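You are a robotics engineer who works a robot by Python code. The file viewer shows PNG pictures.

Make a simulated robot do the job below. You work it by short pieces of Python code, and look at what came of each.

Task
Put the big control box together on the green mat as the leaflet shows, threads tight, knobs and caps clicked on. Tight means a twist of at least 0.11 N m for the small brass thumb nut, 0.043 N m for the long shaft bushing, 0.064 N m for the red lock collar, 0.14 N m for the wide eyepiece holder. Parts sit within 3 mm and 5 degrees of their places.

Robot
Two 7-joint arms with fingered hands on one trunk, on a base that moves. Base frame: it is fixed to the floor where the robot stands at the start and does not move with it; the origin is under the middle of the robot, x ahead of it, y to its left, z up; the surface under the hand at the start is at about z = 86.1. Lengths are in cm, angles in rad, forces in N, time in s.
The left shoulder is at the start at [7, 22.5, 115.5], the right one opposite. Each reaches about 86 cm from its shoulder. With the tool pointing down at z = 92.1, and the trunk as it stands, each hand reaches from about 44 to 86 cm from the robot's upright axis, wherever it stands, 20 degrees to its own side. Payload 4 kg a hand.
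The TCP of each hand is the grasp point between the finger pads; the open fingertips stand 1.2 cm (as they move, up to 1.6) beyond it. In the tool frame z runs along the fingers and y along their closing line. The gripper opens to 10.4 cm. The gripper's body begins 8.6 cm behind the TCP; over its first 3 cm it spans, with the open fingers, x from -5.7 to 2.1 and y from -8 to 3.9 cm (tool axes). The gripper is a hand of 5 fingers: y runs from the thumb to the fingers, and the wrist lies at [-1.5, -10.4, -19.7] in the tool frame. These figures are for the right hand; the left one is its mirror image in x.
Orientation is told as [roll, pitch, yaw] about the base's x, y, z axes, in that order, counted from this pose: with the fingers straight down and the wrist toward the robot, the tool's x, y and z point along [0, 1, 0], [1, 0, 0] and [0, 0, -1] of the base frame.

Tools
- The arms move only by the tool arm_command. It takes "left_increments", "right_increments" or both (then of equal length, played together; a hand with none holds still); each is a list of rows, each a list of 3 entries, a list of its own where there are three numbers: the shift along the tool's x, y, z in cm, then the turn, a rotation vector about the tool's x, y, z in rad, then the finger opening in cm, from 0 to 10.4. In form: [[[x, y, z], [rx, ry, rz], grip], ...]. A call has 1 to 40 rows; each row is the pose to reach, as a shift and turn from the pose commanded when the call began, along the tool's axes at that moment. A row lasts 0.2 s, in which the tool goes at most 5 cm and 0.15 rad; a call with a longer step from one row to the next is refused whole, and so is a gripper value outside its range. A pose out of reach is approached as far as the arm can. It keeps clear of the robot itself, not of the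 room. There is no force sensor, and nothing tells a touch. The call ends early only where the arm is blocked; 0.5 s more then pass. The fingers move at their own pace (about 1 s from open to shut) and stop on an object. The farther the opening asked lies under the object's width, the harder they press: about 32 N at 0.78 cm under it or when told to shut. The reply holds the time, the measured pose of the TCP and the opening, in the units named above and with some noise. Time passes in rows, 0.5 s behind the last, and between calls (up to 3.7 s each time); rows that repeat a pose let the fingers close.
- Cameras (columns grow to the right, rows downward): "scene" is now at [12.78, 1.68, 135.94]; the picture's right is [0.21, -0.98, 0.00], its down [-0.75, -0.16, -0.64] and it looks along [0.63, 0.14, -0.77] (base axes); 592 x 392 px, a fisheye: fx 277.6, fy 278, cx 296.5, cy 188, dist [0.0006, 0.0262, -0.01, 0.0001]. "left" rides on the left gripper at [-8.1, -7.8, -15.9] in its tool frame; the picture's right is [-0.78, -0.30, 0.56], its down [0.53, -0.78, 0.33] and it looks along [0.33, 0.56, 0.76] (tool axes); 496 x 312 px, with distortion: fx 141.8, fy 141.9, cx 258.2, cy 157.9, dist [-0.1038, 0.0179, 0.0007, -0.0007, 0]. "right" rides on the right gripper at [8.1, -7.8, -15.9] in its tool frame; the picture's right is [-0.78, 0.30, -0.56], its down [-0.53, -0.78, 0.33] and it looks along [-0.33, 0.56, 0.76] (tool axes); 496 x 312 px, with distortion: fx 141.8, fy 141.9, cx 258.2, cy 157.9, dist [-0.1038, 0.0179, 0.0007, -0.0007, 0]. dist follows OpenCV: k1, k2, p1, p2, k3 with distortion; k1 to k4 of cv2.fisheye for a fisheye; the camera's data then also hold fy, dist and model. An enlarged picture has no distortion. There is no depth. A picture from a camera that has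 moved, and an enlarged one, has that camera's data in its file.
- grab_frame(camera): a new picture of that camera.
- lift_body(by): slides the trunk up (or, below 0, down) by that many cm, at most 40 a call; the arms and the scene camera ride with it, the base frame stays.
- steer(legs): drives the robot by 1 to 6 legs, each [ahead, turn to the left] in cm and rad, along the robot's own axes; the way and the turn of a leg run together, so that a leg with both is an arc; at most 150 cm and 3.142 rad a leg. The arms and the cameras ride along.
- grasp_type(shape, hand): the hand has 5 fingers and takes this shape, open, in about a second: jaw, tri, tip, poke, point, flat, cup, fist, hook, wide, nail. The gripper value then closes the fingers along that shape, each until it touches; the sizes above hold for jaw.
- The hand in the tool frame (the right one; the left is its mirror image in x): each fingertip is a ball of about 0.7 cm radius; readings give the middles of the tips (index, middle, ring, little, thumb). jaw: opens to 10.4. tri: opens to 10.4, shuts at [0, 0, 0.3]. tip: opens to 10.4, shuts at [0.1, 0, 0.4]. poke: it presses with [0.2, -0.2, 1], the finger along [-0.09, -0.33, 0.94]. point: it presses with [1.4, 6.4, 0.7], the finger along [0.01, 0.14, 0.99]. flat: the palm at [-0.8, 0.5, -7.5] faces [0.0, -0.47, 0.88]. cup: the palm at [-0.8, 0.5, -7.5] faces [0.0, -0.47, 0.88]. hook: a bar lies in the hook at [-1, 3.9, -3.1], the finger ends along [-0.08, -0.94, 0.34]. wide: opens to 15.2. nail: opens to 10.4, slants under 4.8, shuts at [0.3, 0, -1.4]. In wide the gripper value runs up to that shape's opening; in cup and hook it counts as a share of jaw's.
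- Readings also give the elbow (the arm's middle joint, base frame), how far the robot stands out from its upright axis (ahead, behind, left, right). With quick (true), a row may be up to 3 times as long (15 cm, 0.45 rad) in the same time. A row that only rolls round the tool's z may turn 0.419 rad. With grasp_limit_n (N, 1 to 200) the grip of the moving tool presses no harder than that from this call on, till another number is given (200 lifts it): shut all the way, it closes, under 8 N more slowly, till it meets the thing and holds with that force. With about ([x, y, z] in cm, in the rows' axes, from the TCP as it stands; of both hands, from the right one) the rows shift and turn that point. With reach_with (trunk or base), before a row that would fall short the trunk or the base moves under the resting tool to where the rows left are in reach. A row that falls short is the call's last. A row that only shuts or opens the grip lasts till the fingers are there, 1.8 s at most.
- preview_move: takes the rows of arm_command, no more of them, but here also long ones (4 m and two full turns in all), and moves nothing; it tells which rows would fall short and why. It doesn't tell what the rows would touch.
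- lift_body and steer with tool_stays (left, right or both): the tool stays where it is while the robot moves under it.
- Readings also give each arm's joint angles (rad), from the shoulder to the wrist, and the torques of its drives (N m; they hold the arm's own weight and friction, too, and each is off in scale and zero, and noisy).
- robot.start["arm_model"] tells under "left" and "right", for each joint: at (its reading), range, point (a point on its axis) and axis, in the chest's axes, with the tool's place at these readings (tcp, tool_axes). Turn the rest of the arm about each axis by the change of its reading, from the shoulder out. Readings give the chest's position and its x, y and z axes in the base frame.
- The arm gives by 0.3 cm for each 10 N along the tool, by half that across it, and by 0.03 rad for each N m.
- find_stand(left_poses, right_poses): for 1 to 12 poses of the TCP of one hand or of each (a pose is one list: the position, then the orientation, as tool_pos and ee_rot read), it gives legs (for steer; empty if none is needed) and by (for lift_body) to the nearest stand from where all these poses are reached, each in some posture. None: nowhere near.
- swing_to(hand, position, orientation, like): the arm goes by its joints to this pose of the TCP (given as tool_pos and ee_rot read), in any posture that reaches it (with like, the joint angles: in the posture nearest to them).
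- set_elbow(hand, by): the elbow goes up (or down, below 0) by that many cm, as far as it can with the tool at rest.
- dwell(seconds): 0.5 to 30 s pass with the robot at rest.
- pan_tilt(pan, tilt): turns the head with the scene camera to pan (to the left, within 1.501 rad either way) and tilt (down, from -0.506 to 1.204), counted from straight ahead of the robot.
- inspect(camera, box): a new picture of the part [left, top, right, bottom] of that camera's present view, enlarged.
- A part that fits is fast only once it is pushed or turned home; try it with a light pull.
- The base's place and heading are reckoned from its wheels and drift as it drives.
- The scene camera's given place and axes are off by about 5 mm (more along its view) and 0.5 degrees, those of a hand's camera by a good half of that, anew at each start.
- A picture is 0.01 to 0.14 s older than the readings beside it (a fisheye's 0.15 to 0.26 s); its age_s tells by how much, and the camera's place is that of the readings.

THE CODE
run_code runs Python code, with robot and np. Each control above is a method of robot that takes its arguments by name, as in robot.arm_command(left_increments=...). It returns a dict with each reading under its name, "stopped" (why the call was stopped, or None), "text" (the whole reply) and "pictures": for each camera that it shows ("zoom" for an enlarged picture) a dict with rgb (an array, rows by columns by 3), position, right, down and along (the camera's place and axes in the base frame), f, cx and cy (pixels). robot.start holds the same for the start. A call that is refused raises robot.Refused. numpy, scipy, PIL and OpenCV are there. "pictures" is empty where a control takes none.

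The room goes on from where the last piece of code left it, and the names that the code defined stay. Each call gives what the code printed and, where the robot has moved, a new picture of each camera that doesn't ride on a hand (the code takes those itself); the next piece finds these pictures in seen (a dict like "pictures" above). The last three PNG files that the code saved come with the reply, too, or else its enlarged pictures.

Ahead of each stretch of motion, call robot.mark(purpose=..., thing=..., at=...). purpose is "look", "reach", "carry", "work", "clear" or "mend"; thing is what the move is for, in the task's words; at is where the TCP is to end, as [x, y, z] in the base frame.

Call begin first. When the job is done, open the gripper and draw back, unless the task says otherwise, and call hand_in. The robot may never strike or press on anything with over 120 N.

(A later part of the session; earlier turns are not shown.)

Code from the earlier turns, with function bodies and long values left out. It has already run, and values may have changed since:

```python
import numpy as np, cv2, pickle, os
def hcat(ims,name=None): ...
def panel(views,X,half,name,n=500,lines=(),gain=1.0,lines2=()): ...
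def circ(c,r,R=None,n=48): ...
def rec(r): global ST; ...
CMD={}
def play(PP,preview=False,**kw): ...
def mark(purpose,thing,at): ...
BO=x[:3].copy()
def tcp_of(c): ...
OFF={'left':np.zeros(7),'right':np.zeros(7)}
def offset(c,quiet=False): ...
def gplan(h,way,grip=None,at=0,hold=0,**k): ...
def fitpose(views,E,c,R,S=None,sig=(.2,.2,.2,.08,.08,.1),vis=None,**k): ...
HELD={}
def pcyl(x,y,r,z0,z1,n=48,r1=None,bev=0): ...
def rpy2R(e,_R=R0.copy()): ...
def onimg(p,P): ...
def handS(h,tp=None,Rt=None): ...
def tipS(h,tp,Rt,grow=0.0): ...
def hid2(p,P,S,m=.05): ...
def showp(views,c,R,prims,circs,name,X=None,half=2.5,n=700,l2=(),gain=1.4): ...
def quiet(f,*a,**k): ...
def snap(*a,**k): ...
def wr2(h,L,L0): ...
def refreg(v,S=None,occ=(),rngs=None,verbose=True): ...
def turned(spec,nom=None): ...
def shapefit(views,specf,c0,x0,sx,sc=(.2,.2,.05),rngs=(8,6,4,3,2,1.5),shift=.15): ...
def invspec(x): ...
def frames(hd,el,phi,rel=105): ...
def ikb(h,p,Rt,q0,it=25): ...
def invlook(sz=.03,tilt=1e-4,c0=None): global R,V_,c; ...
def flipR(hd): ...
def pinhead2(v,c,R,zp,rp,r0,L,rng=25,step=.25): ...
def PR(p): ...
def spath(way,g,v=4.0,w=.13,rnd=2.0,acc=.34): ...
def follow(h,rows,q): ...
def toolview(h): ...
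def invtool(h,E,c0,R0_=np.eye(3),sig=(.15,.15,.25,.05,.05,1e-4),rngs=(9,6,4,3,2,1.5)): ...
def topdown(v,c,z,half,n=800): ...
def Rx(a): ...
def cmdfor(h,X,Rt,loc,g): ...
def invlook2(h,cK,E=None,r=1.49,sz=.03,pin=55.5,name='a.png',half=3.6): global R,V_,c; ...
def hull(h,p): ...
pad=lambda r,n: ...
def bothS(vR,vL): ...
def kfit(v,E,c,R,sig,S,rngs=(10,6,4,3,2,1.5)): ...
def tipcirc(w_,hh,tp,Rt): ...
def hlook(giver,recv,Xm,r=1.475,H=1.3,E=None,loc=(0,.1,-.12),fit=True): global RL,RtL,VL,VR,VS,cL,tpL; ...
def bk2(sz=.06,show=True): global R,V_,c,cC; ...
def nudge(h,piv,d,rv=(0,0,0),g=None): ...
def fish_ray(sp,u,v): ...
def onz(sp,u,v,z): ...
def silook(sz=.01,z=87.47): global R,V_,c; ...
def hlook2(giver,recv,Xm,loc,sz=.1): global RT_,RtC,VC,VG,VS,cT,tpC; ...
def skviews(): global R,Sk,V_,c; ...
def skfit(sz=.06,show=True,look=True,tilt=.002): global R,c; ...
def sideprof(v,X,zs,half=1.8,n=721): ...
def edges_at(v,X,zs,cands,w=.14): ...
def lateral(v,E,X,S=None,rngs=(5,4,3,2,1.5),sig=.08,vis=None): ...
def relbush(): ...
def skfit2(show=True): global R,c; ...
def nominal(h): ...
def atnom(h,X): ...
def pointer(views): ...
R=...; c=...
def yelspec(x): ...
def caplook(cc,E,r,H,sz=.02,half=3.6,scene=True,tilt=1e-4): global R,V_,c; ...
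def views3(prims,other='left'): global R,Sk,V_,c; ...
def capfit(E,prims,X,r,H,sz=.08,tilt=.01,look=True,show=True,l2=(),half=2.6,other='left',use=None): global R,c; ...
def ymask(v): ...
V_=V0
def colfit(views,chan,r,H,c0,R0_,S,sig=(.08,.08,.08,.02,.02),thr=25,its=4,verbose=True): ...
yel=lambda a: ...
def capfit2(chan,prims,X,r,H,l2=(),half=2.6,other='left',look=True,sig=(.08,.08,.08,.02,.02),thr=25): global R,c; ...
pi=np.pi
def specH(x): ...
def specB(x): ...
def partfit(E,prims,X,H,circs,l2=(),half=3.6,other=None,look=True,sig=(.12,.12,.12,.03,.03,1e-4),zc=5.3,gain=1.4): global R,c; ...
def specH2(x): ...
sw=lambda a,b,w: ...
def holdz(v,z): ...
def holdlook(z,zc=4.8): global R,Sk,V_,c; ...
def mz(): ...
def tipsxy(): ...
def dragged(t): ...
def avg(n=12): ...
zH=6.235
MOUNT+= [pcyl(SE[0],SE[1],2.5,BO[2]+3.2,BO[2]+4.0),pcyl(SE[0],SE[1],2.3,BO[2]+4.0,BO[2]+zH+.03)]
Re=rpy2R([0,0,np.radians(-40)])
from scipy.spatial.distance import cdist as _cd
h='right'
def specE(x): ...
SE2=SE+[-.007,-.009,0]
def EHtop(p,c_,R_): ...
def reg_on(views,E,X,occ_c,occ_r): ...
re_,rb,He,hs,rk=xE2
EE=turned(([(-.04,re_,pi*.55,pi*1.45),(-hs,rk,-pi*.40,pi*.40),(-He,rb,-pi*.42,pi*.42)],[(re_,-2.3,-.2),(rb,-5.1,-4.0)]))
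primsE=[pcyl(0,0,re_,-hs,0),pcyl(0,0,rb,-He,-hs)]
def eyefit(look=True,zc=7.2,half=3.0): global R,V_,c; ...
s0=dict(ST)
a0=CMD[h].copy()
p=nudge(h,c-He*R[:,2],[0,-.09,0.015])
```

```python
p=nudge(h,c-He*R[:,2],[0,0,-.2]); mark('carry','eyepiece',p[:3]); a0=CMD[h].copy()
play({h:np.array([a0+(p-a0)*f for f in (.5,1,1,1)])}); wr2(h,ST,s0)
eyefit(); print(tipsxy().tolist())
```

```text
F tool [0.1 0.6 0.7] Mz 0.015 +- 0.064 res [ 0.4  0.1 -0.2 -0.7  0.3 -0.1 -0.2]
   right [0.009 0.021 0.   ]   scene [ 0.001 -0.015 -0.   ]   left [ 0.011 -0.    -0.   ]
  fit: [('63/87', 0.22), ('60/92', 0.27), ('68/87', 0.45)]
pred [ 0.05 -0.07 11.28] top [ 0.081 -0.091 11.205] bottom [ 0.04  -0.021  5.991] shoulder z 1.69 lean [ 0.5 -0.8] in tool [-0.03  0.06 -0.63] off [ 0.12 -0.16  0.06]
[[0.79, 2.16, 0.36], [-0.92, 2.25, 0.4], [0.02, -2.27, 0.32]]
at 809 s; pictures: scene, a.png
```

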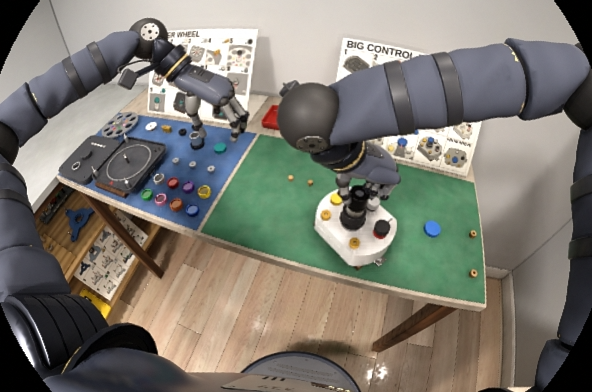

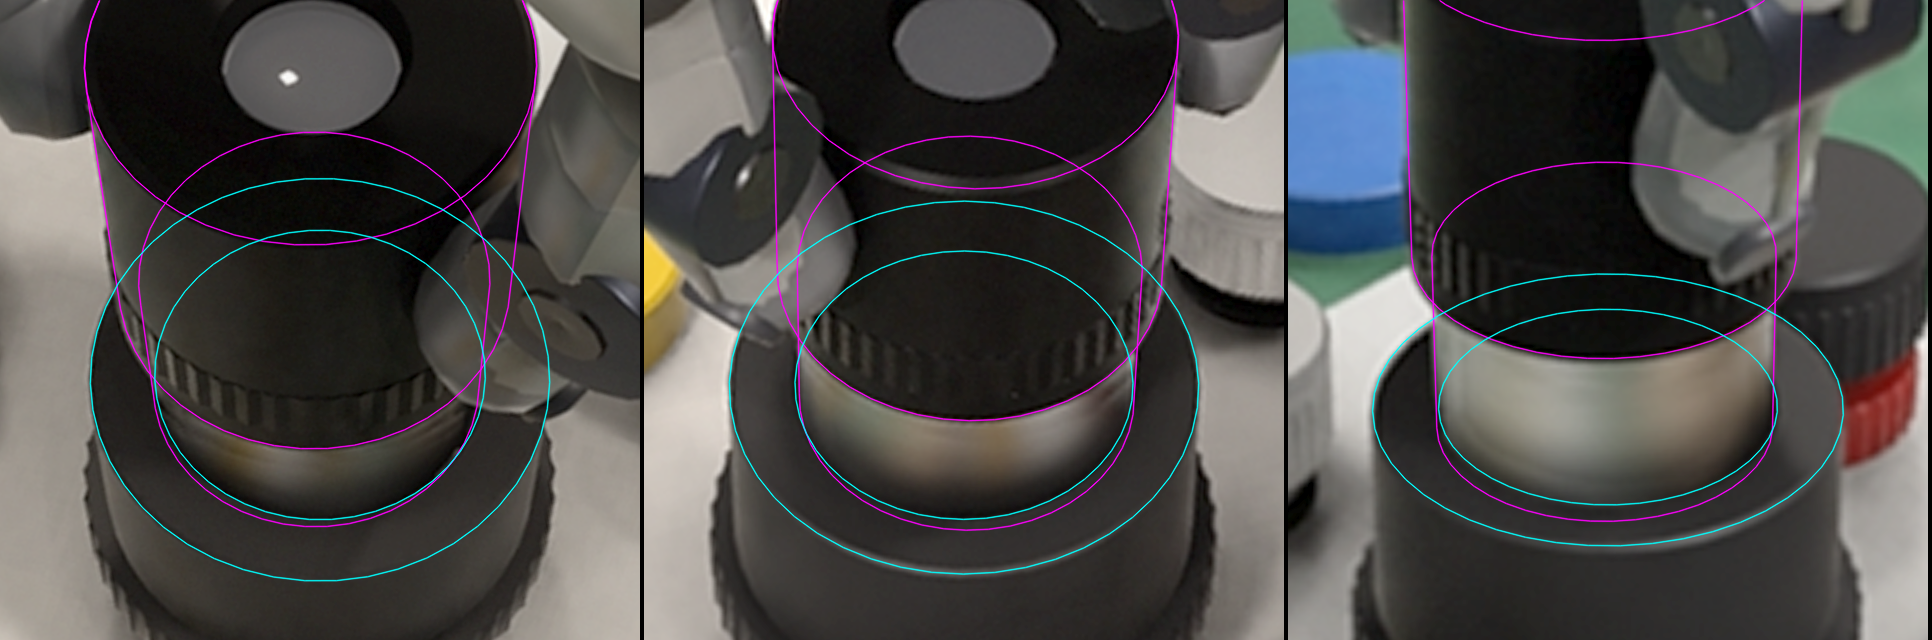

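```python
p=nudge(h,c,[-.06,.07,-1.35]); mark('carry','eyepiece',p[:3]); a0=CMD[h].copy(); P=np.array([a0+(p-a0)*f for f in (.15,.4,.7,.9,1,1,1)]); P[:,:2]=p[:2]
play({h:P}); wr2(h,ST,s0)
eyefit(); print(tipsxy().tolist())
```

```text
F tool [ 0.1 -0.   0.4] Mz 0.023 +- 0.064 res [ 0.3  0.2 -0.1 -0.4  0.2 -0.1 -0.1]
   right [0.025 0.026 0.   ]   scene [ 0.006 -0.011  0.   ]   left [ 0.013  0.007 -0.   ]
  fit: [('57/78', 0.32), ('41/75', 0.42), ('37/67', 0.45)]
pred [ 0.04 -0.06  9.78] top [ 0.047 -0.066  9.777] bottom [ 0.038 -0.032  4.563] shoulder z 0.26 lean [ 0.1 -0.4] in tool [-0.04  0.07 -0.63] off [ 0.16 -0.19 -0.02]
[[0.97, 2.09, 0.41], [-0.92, 2.25, 0.4], [0.02, -2.27, 0.32]]
at 810 s; pictures: scene, a.png
```

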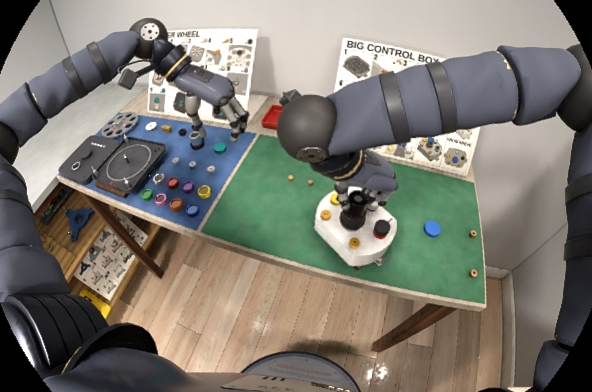

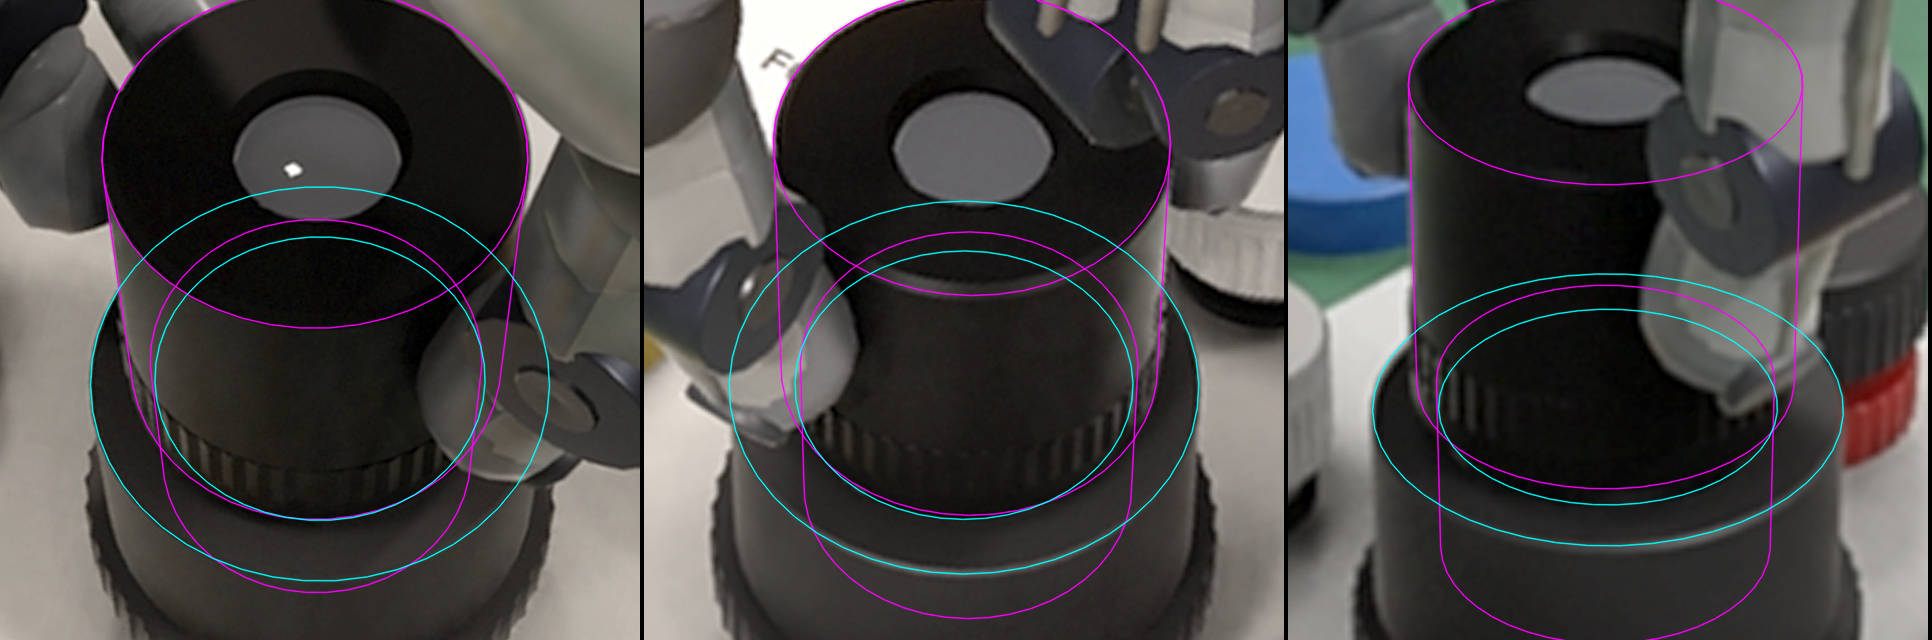

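```python
s1=dict(ST); p=nudge(h,c,[-.03,.04,-.48]); p[6]=2.35; mark('work','eyepiece',p[:3]); a0=CMD[h].copy(); P=np.array([a0+(p-a0)*f for f in (.35,.65,.85,1,1,1)]); P[:,6]=2.35
play({h:P},grasp_limit_n=13); wr2(h,ST,s1)
eyefit(zc=7.6); print(tipsxy().tolist())
```

```text
F tool [-0.1 -0.3  4.5] Mz -0.023 +- 0.064 res [-0.5 -0.9  0.  -0.3 -0.   0.2  0. ]
   right [ 0.027  0.011 -0.   ]   scene [ 0.008 -0.011  0.   ]   left [ 0.011 -0.006 -0.   ]
  fit: [('32/53', 0.25), ('29/50', 0.38), ('31/40', 0.27)]
pred [-0.01 -0.01  9.5 ] top [0.016 0.039 9.547] bottom [ 0.072 -0.176  4.337] shoulder z 0.03 lean [-0.6  2.4] in tool [ 0.02  0.05 -0.67] off [ 0.14 -0.19  0.18]
[[0.97, 2.09, 0.41], [-0.92, 2.25, 0.4], [-0.01, -2.22, 0.3]]
at 812 s; pictures: scene, a.png
```

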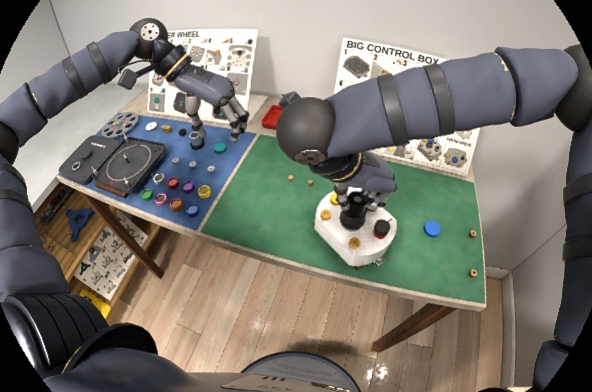

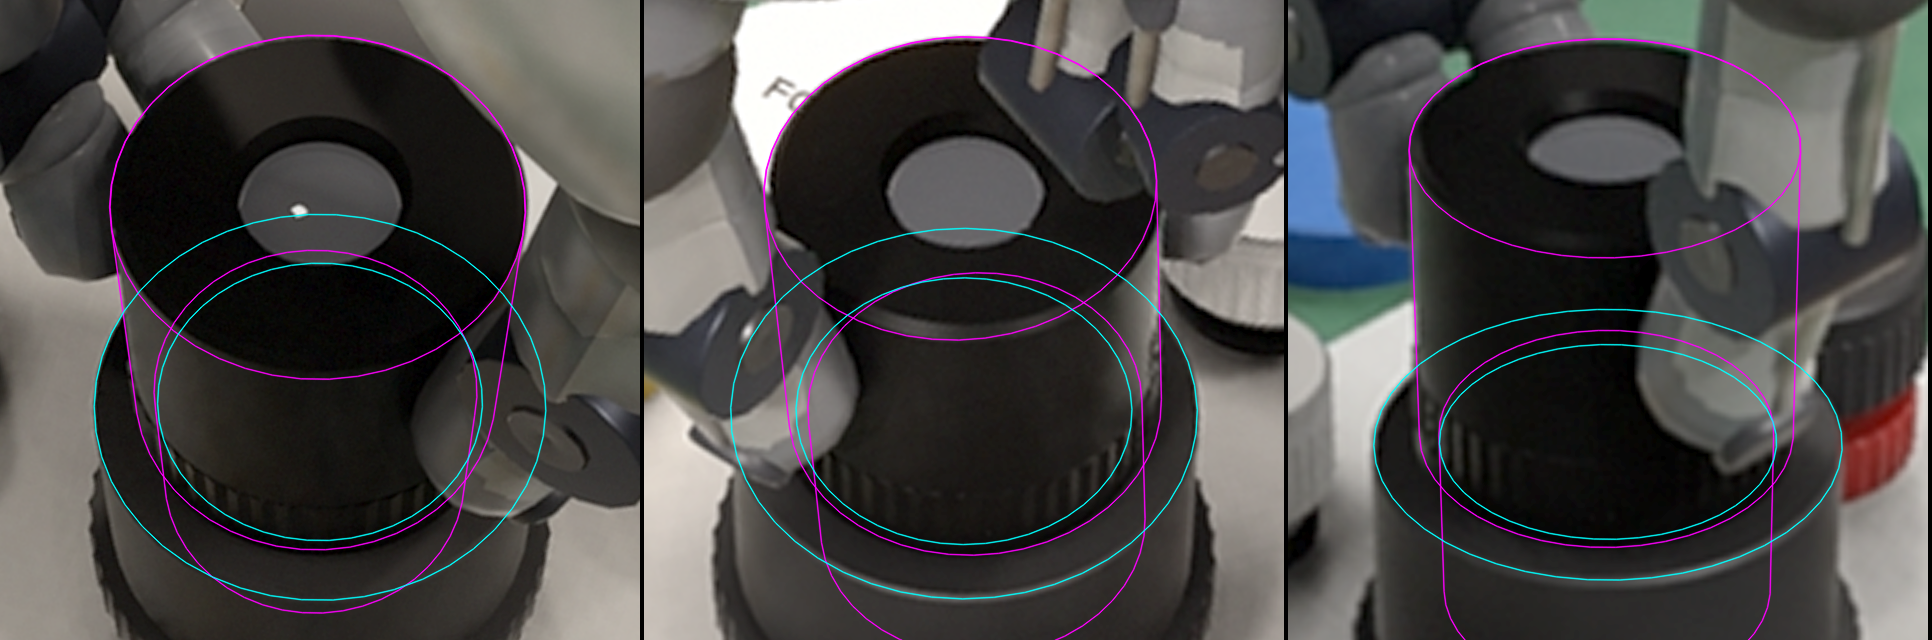

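```python
def eyez(show=True):
    global c,R,V_
    views3(primsE,'left'); V_=reg_on(V_,EHtop,SE2+[0,0,zH],None,None); top=SE2[2]+zH
    vis=lambda p,P:~hid2(p,P,Sk)&onimg(p,P)&(P[:,2]>top+.5)
    c,R=quiet(fitpose,V_,EE,SE2+[0,0,9.55],np.eye(3),None,(.05,.05,.1,.001,.001,1e-4),vis,rngs=(8,6,4,3,2,1.5)); tp,Rt=tcp_of(V_[0])
    print('top',(c-SE2).round(3),'in tool',(Rt.T@(c-tp)).round(2),'off',OFF[h][:3].round(2))
    if show: showp(V_,c,R,primsE[:1],[(0,re_)],'a.png',SE2+[0,0,7.6],3.0,n=640,gain=2.4)
eyez(False)
p=nudge(h,c,[0,0,-.14]); mark('work','eyepiece',p[:3]); play({h:np.array([p,p,p])}); wr2(h,ST,s1); eyez(); print(tipsxy().tolist())
```

```text
right [ 0.027  0.012 -0.   ]   scene [ 0.01  -0.017  0.   ]   left [ 0.01  -0.006 -0.   ]
top [ 0.028 -0.018  9.553] in tool [-0.02  0.1  -0.68] off [ 0.14 -0.19  0.18]
  F tool [ 0.1 -0.1  6.2] Mz -0.008 +- 0.064 res [-0.5 -0.9  0.  -0.5  0.   0.2 -0. ]
   right [ 0.03   0.014 -0.   ]   scene [ 0.011 -0.015  0.   ]   left [ 0.01  -0.004 -0.   ]
top [ 0.022 -0.015  9.556] in tool [-0.02  0.09 -0.7 ] off [ 0.14 -0.19  0.31]
[[0.97, 2.09, 0.41], [-0.92, 2.25, 0.4], [-0.01, -2.22, 0.3]]
at 812 s; pictures: scene, a.png
```

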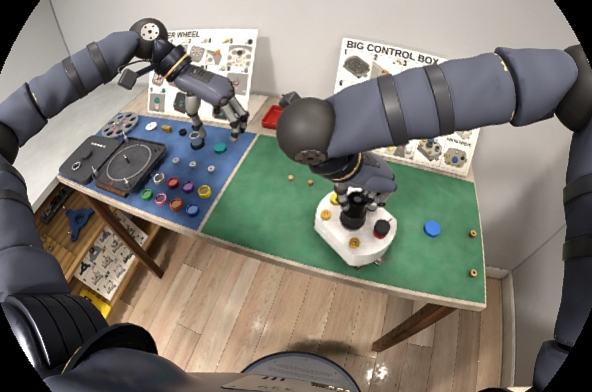

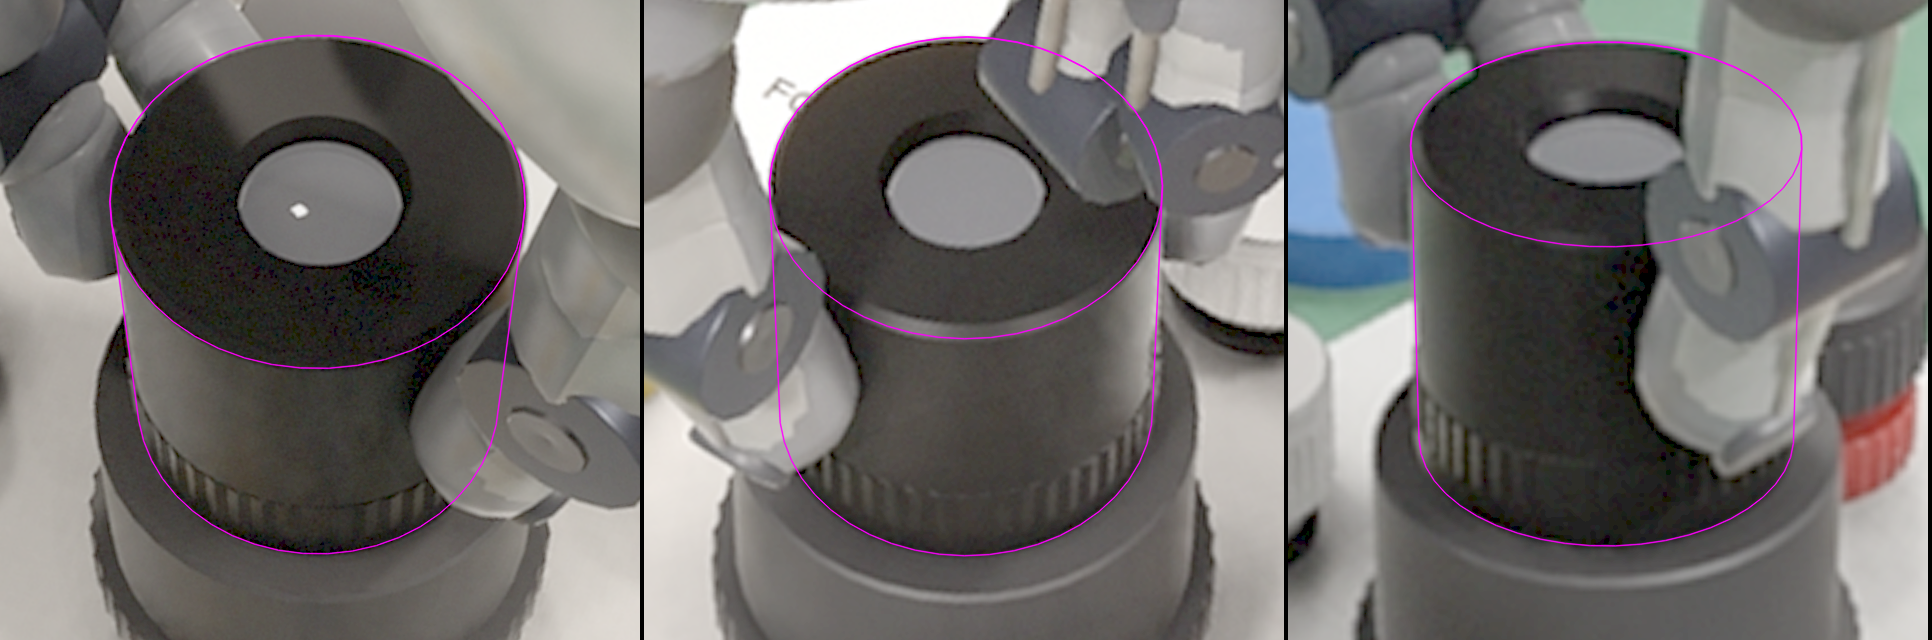

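```python
cEy=SE2+[.02,-.015,9.555]; MOUNT+=[pcyl(cEy[0],cEy[1],1.85,BO[2]+zH,cEy[2]+.03)]
r0=CMD[h].copy(); r1=r0.copy(); r1[2]+=.25; r1[6]=4.8; r2=r1.copy(); r2[2]+=.1
cB_=np.array([56.47,-8.84,87.07]); OFF[h][:3]=[.13,-.15,0]; pB=cmdfor(h,cB_,Re,[.04,.15,1.9],4.8)
Pr=spath([PR(r2),(r2[:3]+[0,0,3.4],Re),(np.array([49.5,3,102.2]),Re),(pB[:3]+[-1,1.8,6],Re),(pB[:3]+[0,0,1.5],Re),PR(pB)],4.8,v=2.8,rnd=1.3)
P=np.vstack([r1,r2,r2,Pr,Pr[-1:]]); print(P[:,:3].round(1).tolist())
MP=np.vstack(MOUNT); print([round(float(_cd(hull(h,p),MP).min()),1) for p in P]); print(play({h:P},preview=True))
```

```text
[[45.9, 8.9, 98.9], [45.9, 8.9, 99.0], [45.9, 8.9, 99.0], [45.9, 8.9, 99.9], [46.1, 8.7, 101.5], [47.0, 7.1, 102.4], [48.4, 4.7, 102.3], [49.8, 2.5, 101.7], [51.0, 0.5, 100.4], [52.1, -1.5, 98.9], [53.3, -3.5, 97.4], [54.4, -5.5, 95.9], [55.4, -7.1, 94.1], [55.9, -8.1, 91.6], [56.2, -8.6, 89.9], [56.2, -8.6, 89.0], [56.2, -8.6, 89.0]]
[1.4, 1.5, 1.5, 1.3, 1.3, 1.5, 1.4, 2.7, 4.2, 3.1, 3.8, 5.0, 4.5, 4.7, 5.3, 5.5, 5.5]
every row is in reach
right fingertips at the last pose, as now bent (base frame): [[58.4, -9.3, 88.6], [57.3, -10.7, 88.6], [54.2, -10.2, 95.5], [53.4, -11.1, 96.0], [54.5, -7.2, 88.7]]
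at 812 s; pictures: scene
```

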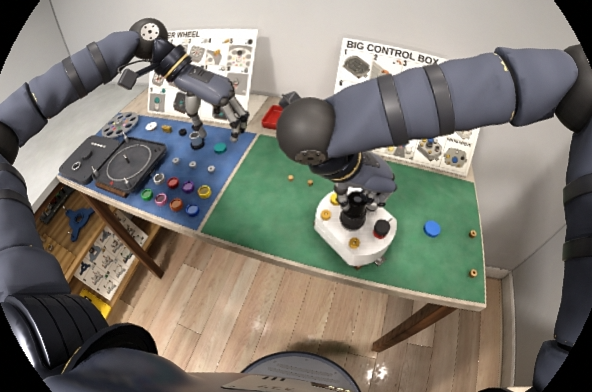

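```python
Pr=spath([PR(r2),(r2[:3]+[0,0,3.9],Re),(np.array([49.5,3,102.6]),Re),(pB[:3]+[-1,1.8,6],Re),(pB[:3]+[0,0,1.5],Re),PR(pB)],4.8,v=2.8,rnd=1.3)
P=np.vstack([r1,r2,r2,Pr,Pr[-1:]]); mark('reach','blue cap',pB[:3]); play({h:P},grasp_limit_n=3)
v=snap('right',cB_,5,1.2,add=False); vs=snap('scene',cB_,5,1.2,add=False)
specC=lambda x:([(-.03,x[0],pi*.52,pi*1.48),(-x[1],x[0],-pi*.45,pi*.45)],[(x[0],-.8,-.15)])
cB1,xC=shapefit([v,vs],specC,cB_,np.array([2.0,.97]),np.array([.08,.08]),sc=(.2,.2,.03)); rC,HC=xC
tp,Rt=tcp_of(v); offset(v); print('in tool',(Rt.T@(cB1-tp)).round(2),tipsxy().tolist())
hcat([panel([w_],cB1-[0,0,.4],3.4,None,850,gain=1.1,lines=[circ(cB1,rC),circ(cB1-[0,0,HC],rC)]) for w_ in (v,vs)],'a.png')
vb=refreg(snap('scene',BO+[0,0,3],13,1.2,add=False),handS('right'),(),verbose=True); vl=refreg(snap('left',BO+[0,0,3],13,1.2,add=False),np.vstack([handS('left'),handS('right')]),(),verbose=True)
Sk=tipS(h,tp,Rt,.1); Vh=reg_on([vb,vl],EHtop,SE2+[0,0,zH],None,None)
cEy,_=fitpose(Vh,EE,SE2+[0,0,9.55],np.eye(3),None,(.05,.05,.1,.001,.001,1e-4),lambda p,P:onimg(p,P)&(P[:,2]>SE2[2]+zH+.5),rngs=(6,4,3,2,1.5)); print((cEy-SE2).round(3))
showp(Vh,cEy,np.eye(3),primsE[:1],[(0,re_)],'b.png',SE2+[0,0,7],4.5,n=800,gain=1.8)
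```

```text
fit: [('77/81', 0.15), ('58/81', 0.16)]
[56.41  -8.826 86.989  2.009  0.952  0.074  0.032  0.03 ]
right seen-cmd [ 0.091  0.05  -0.062] [-0.038  0.127  0.16 ]  raw-cmd [ 0.091  0.05  -0.062] [-0.038  0.127  0.16 ]
in tool [-0.12  0.26  1.92] [[0.9, 3.1, 0.35], [-0.96, 3.16, 0.47], [-0.04, -3.3, 0.33]]
  fit: [('212/262', 0.32)]
  cams [([0.01, -0.01, 0.0], [0.1, 0.1, 0.0])]
  reg scene [ 0.03 -0.12  0.02] [ 0.04 -0.16 -0.01] [ 2.6  0.1 -2.5]
  fit: [('198/249', 0.28)]
  cams [([-0.02, -0.02, 0.02], [0.3, 0.3, 0.9])]
  reg left [-0.03  0.01 -0.02] [-0.09 -0.06  0.18] [3.8 0.3 1. ]
   scene [ 0.009 -0.005  0.   ]   left [ 0.018 -0.012 -0.   ]
  fit: [('56/70', 0.21), ('19/70', 1.05)]
[ 0.003 -0.006  9.573]
at 816 s; pictures: scene, a.png, b.png
```

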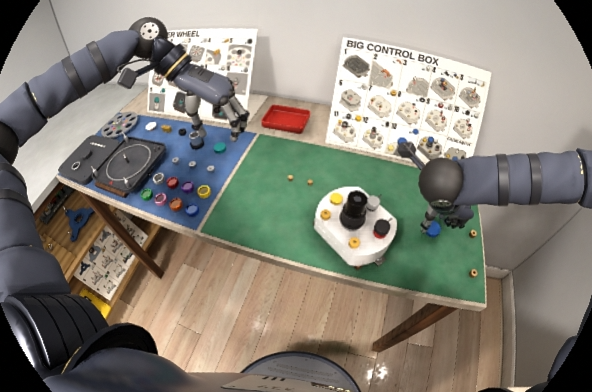

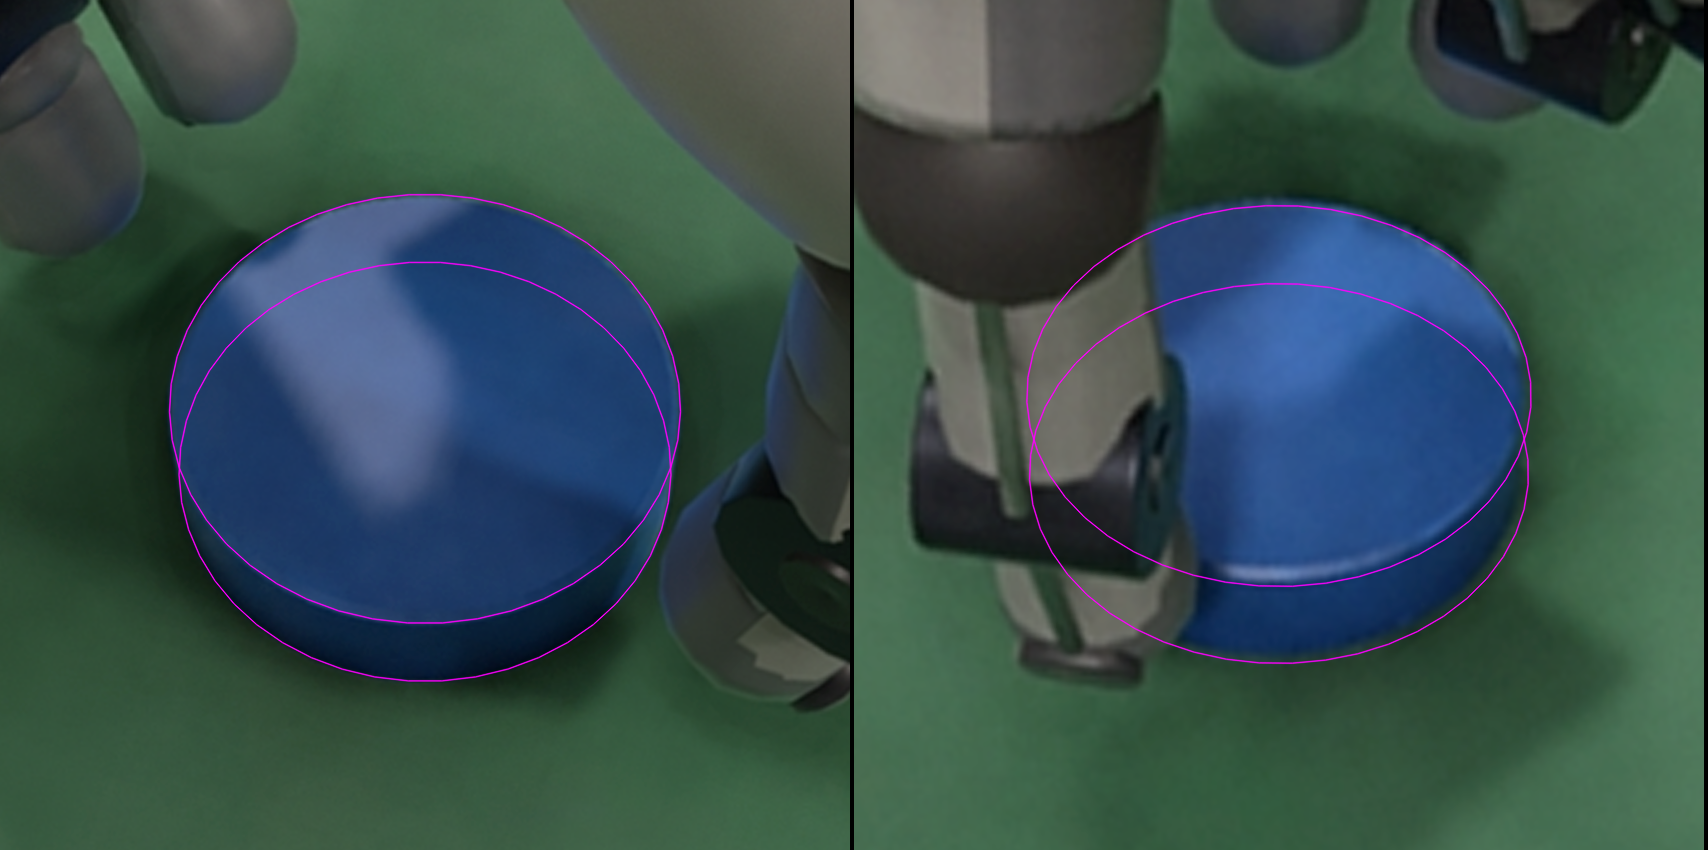

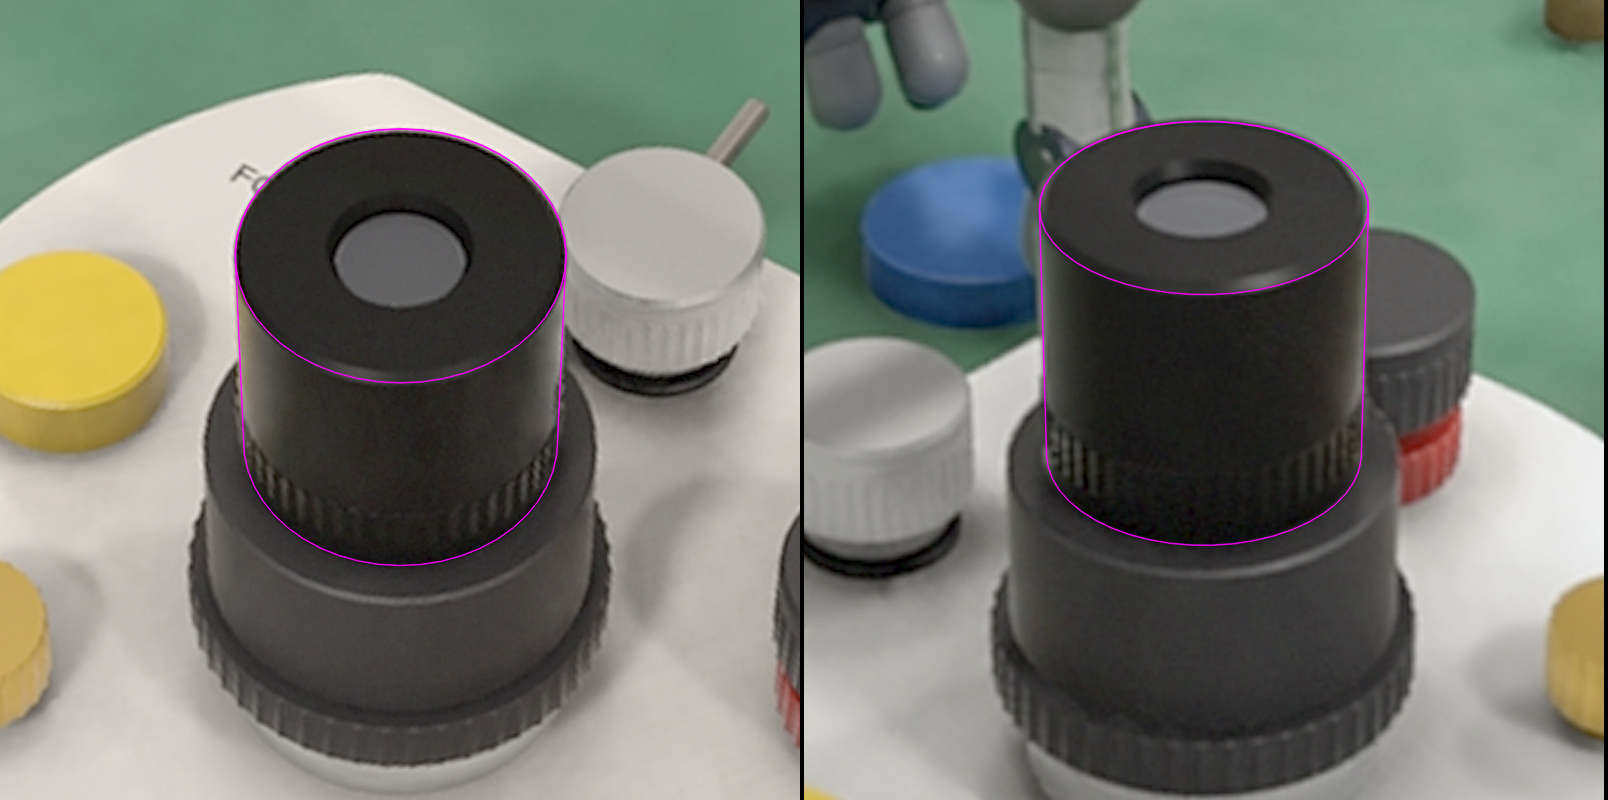

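```python
EC=turned(specC(xC)); s0=dict(ST); it=Rt.T@(cB1-tp)
p=CMD[h].copy(); p[:3]+=Rt@(it-np.array([-.02,.08,.33])); p[6]=4.5
mark('reach','blue cap',p[:3]); P=gplan(h,[p],hold=2,v=.9); P[:,6]=4.5; play({h:P}); wr2(h,ST,s0)
caplook(cB1,EC,rC,HC,sz=.01)
```

```text
F tool [-0.   0.4  1. ] Mz 0.009 +- 0.064 res [-0.7 -1.1  0.1 -0.2 -0.   0.2  0. ]
  fit: [('70/73', 0.16)]
[56.56 -8.8  87.05] in tool [ 0.07 -0.01  0.32] lean [ 0. -0.] off [ 0.25 -0.05 -0.01]
[[0.89, 2.87, 0.42], [-0.91, 3.06, 0.4], [0.03, -3.12, 0.32]] 4.54 [56.22, -8.85, 87.47]
at 817 s; pictures: scene, t.png, a.png
```

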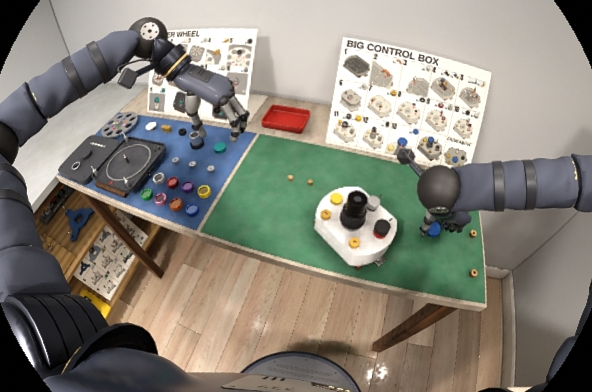

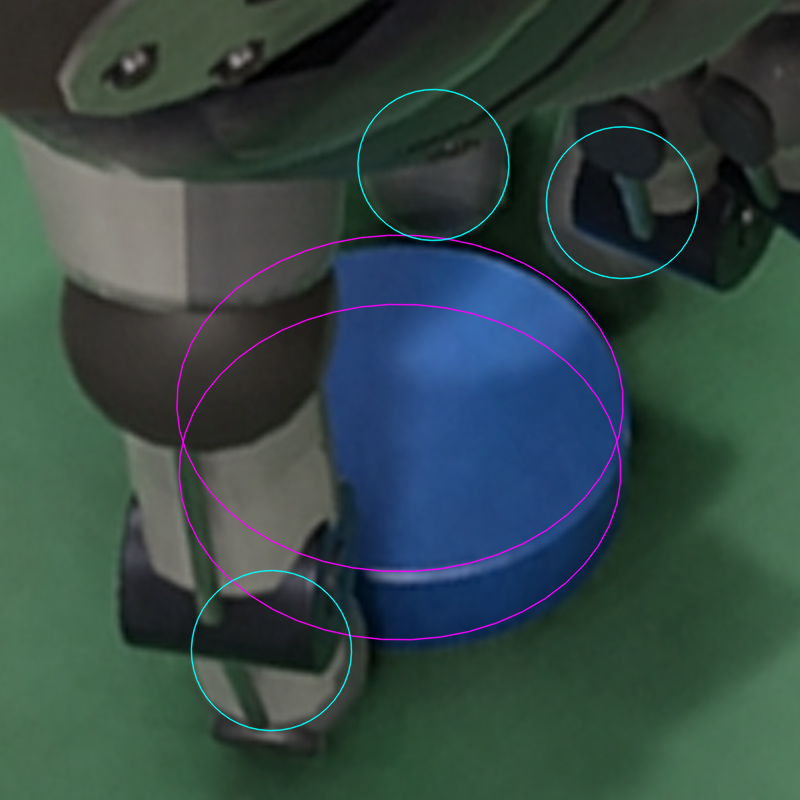

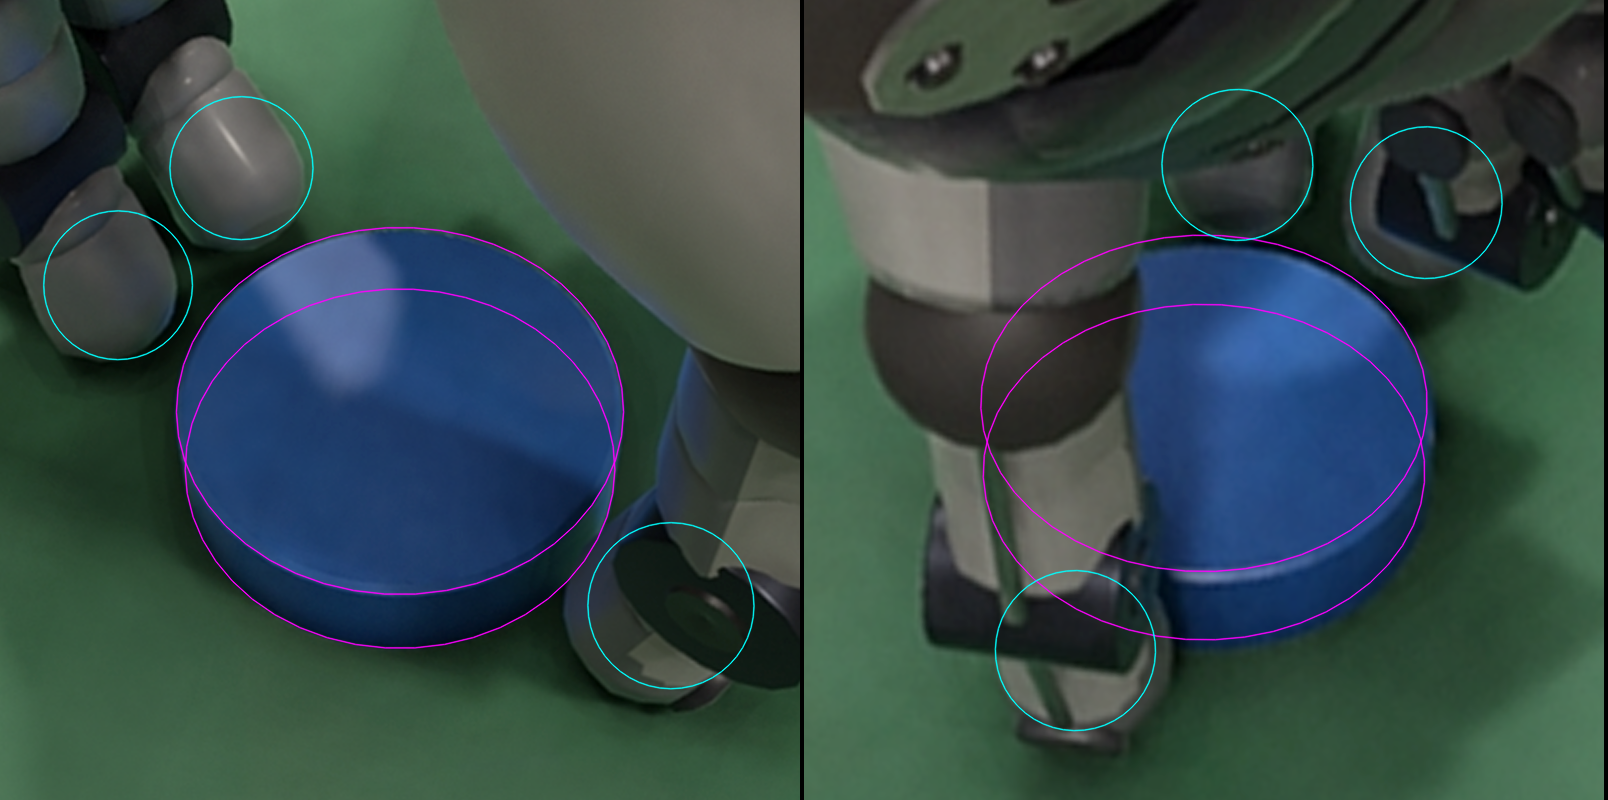

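```python
cB2=c.copy(); p=CMD[h].copy(); p[:3]+=rpy2R(p[3:6])@np.array([.05,-.05,.06]); P=np.array([p]*6); P[:,6]=[4.1,4.1,3.7,3.7,3.25,3.25]
mark('reach','blue cap',p[:3]); play({h:P},grasp_limit_n=3); wr2(h,ST,s0)
caplook(cB2,EC,rC,HC,sz=.02,tilt=.01,scene=False)
```

```text
F tool [-0.1  0.1  2.7] Mz 0.015 +- 0.064 res [-0.7 -0.7  0.1  0.1 -0.2  0.2  0.1]
  fit: [('50/52', 0.16)]
[56.46 -8.88 86.99] in tool [0.05 0.15 0.31] lean [ 0.1 -0.8] off [ 0.05 -0.08 -0.01]
[[0.85, 2.53, 0.4], [-0.91, 2.65, 0.39], [-0.05, -2.53, 0.32]] 3.48 [56.19, -8.73, 87.42]
at 819 s; pictures: scene, t.png, a.png
```

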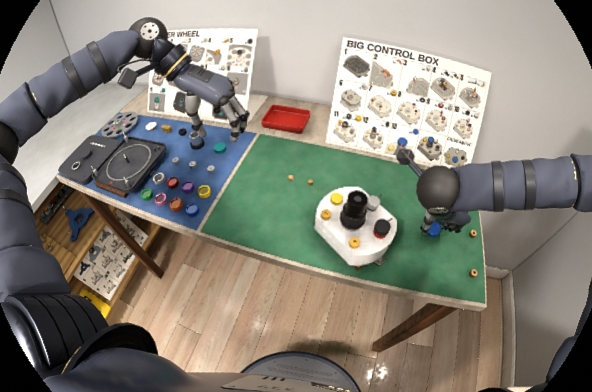

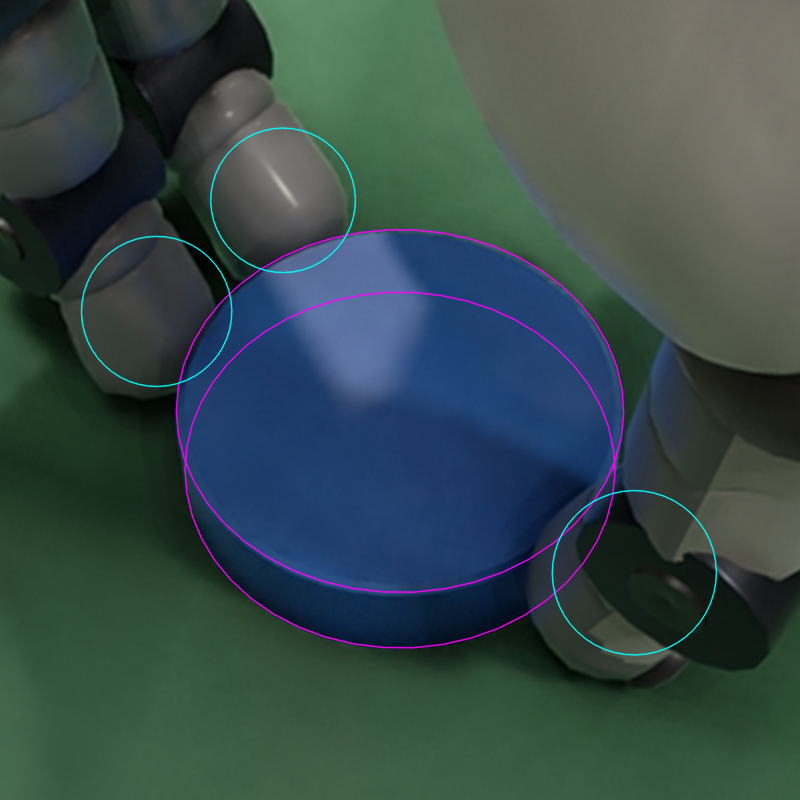

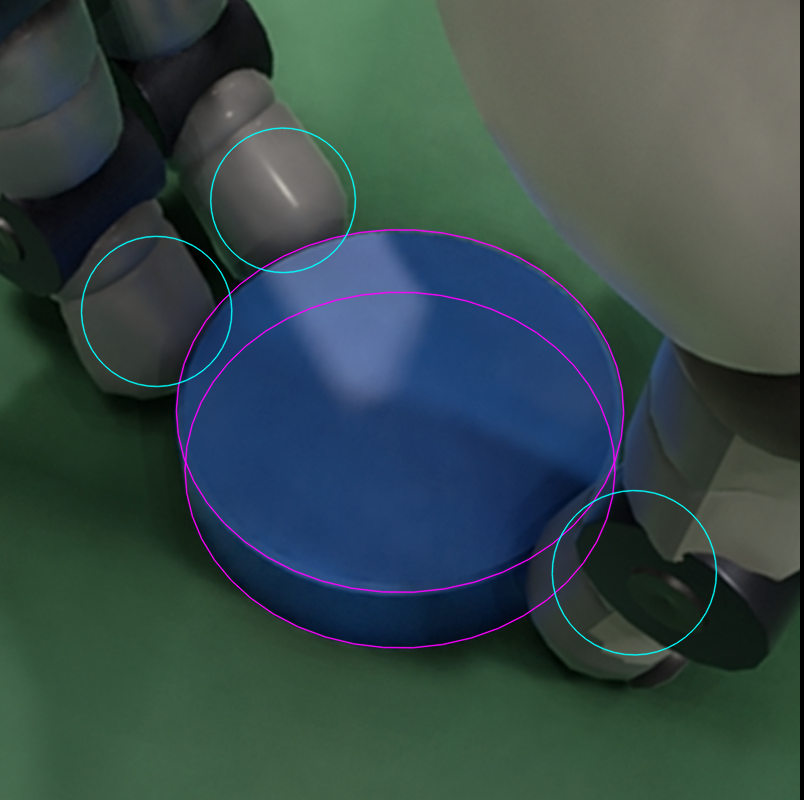

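```python
cB3=c.copy(); p=CMD[h].copy(); P=np.array([p]*4); P[:,2]+=[.2,.5,.7,.7]
mark('carry','blue cap',SE2+[0,0,10.5]); play({h:P})
caplook(cB3+[0,0,.62],EC,rC,HC,sz=.15,tilt=.04,scene=True)
tp,Rt=tcp_of(V_[0]); HELD[h]=(Rt.T@(c-tp),Rt.T@R)
```

```text
fit: [('50/52', 0.12)]
[56.54 -8.93 87.71] in tool [0.02 0.12 0.32] lean [-1.7 -0.8] off [ 0.17 -0.13  0.01]
[[0.87, 2.5, 0.4], [-0.96, 2.54, 0.41], [-0.05, -2.53, 0.32]] 3.57 [56.2, -8.65, 88.08]
at 820 s; pictures: scene, t.png, a.png
```

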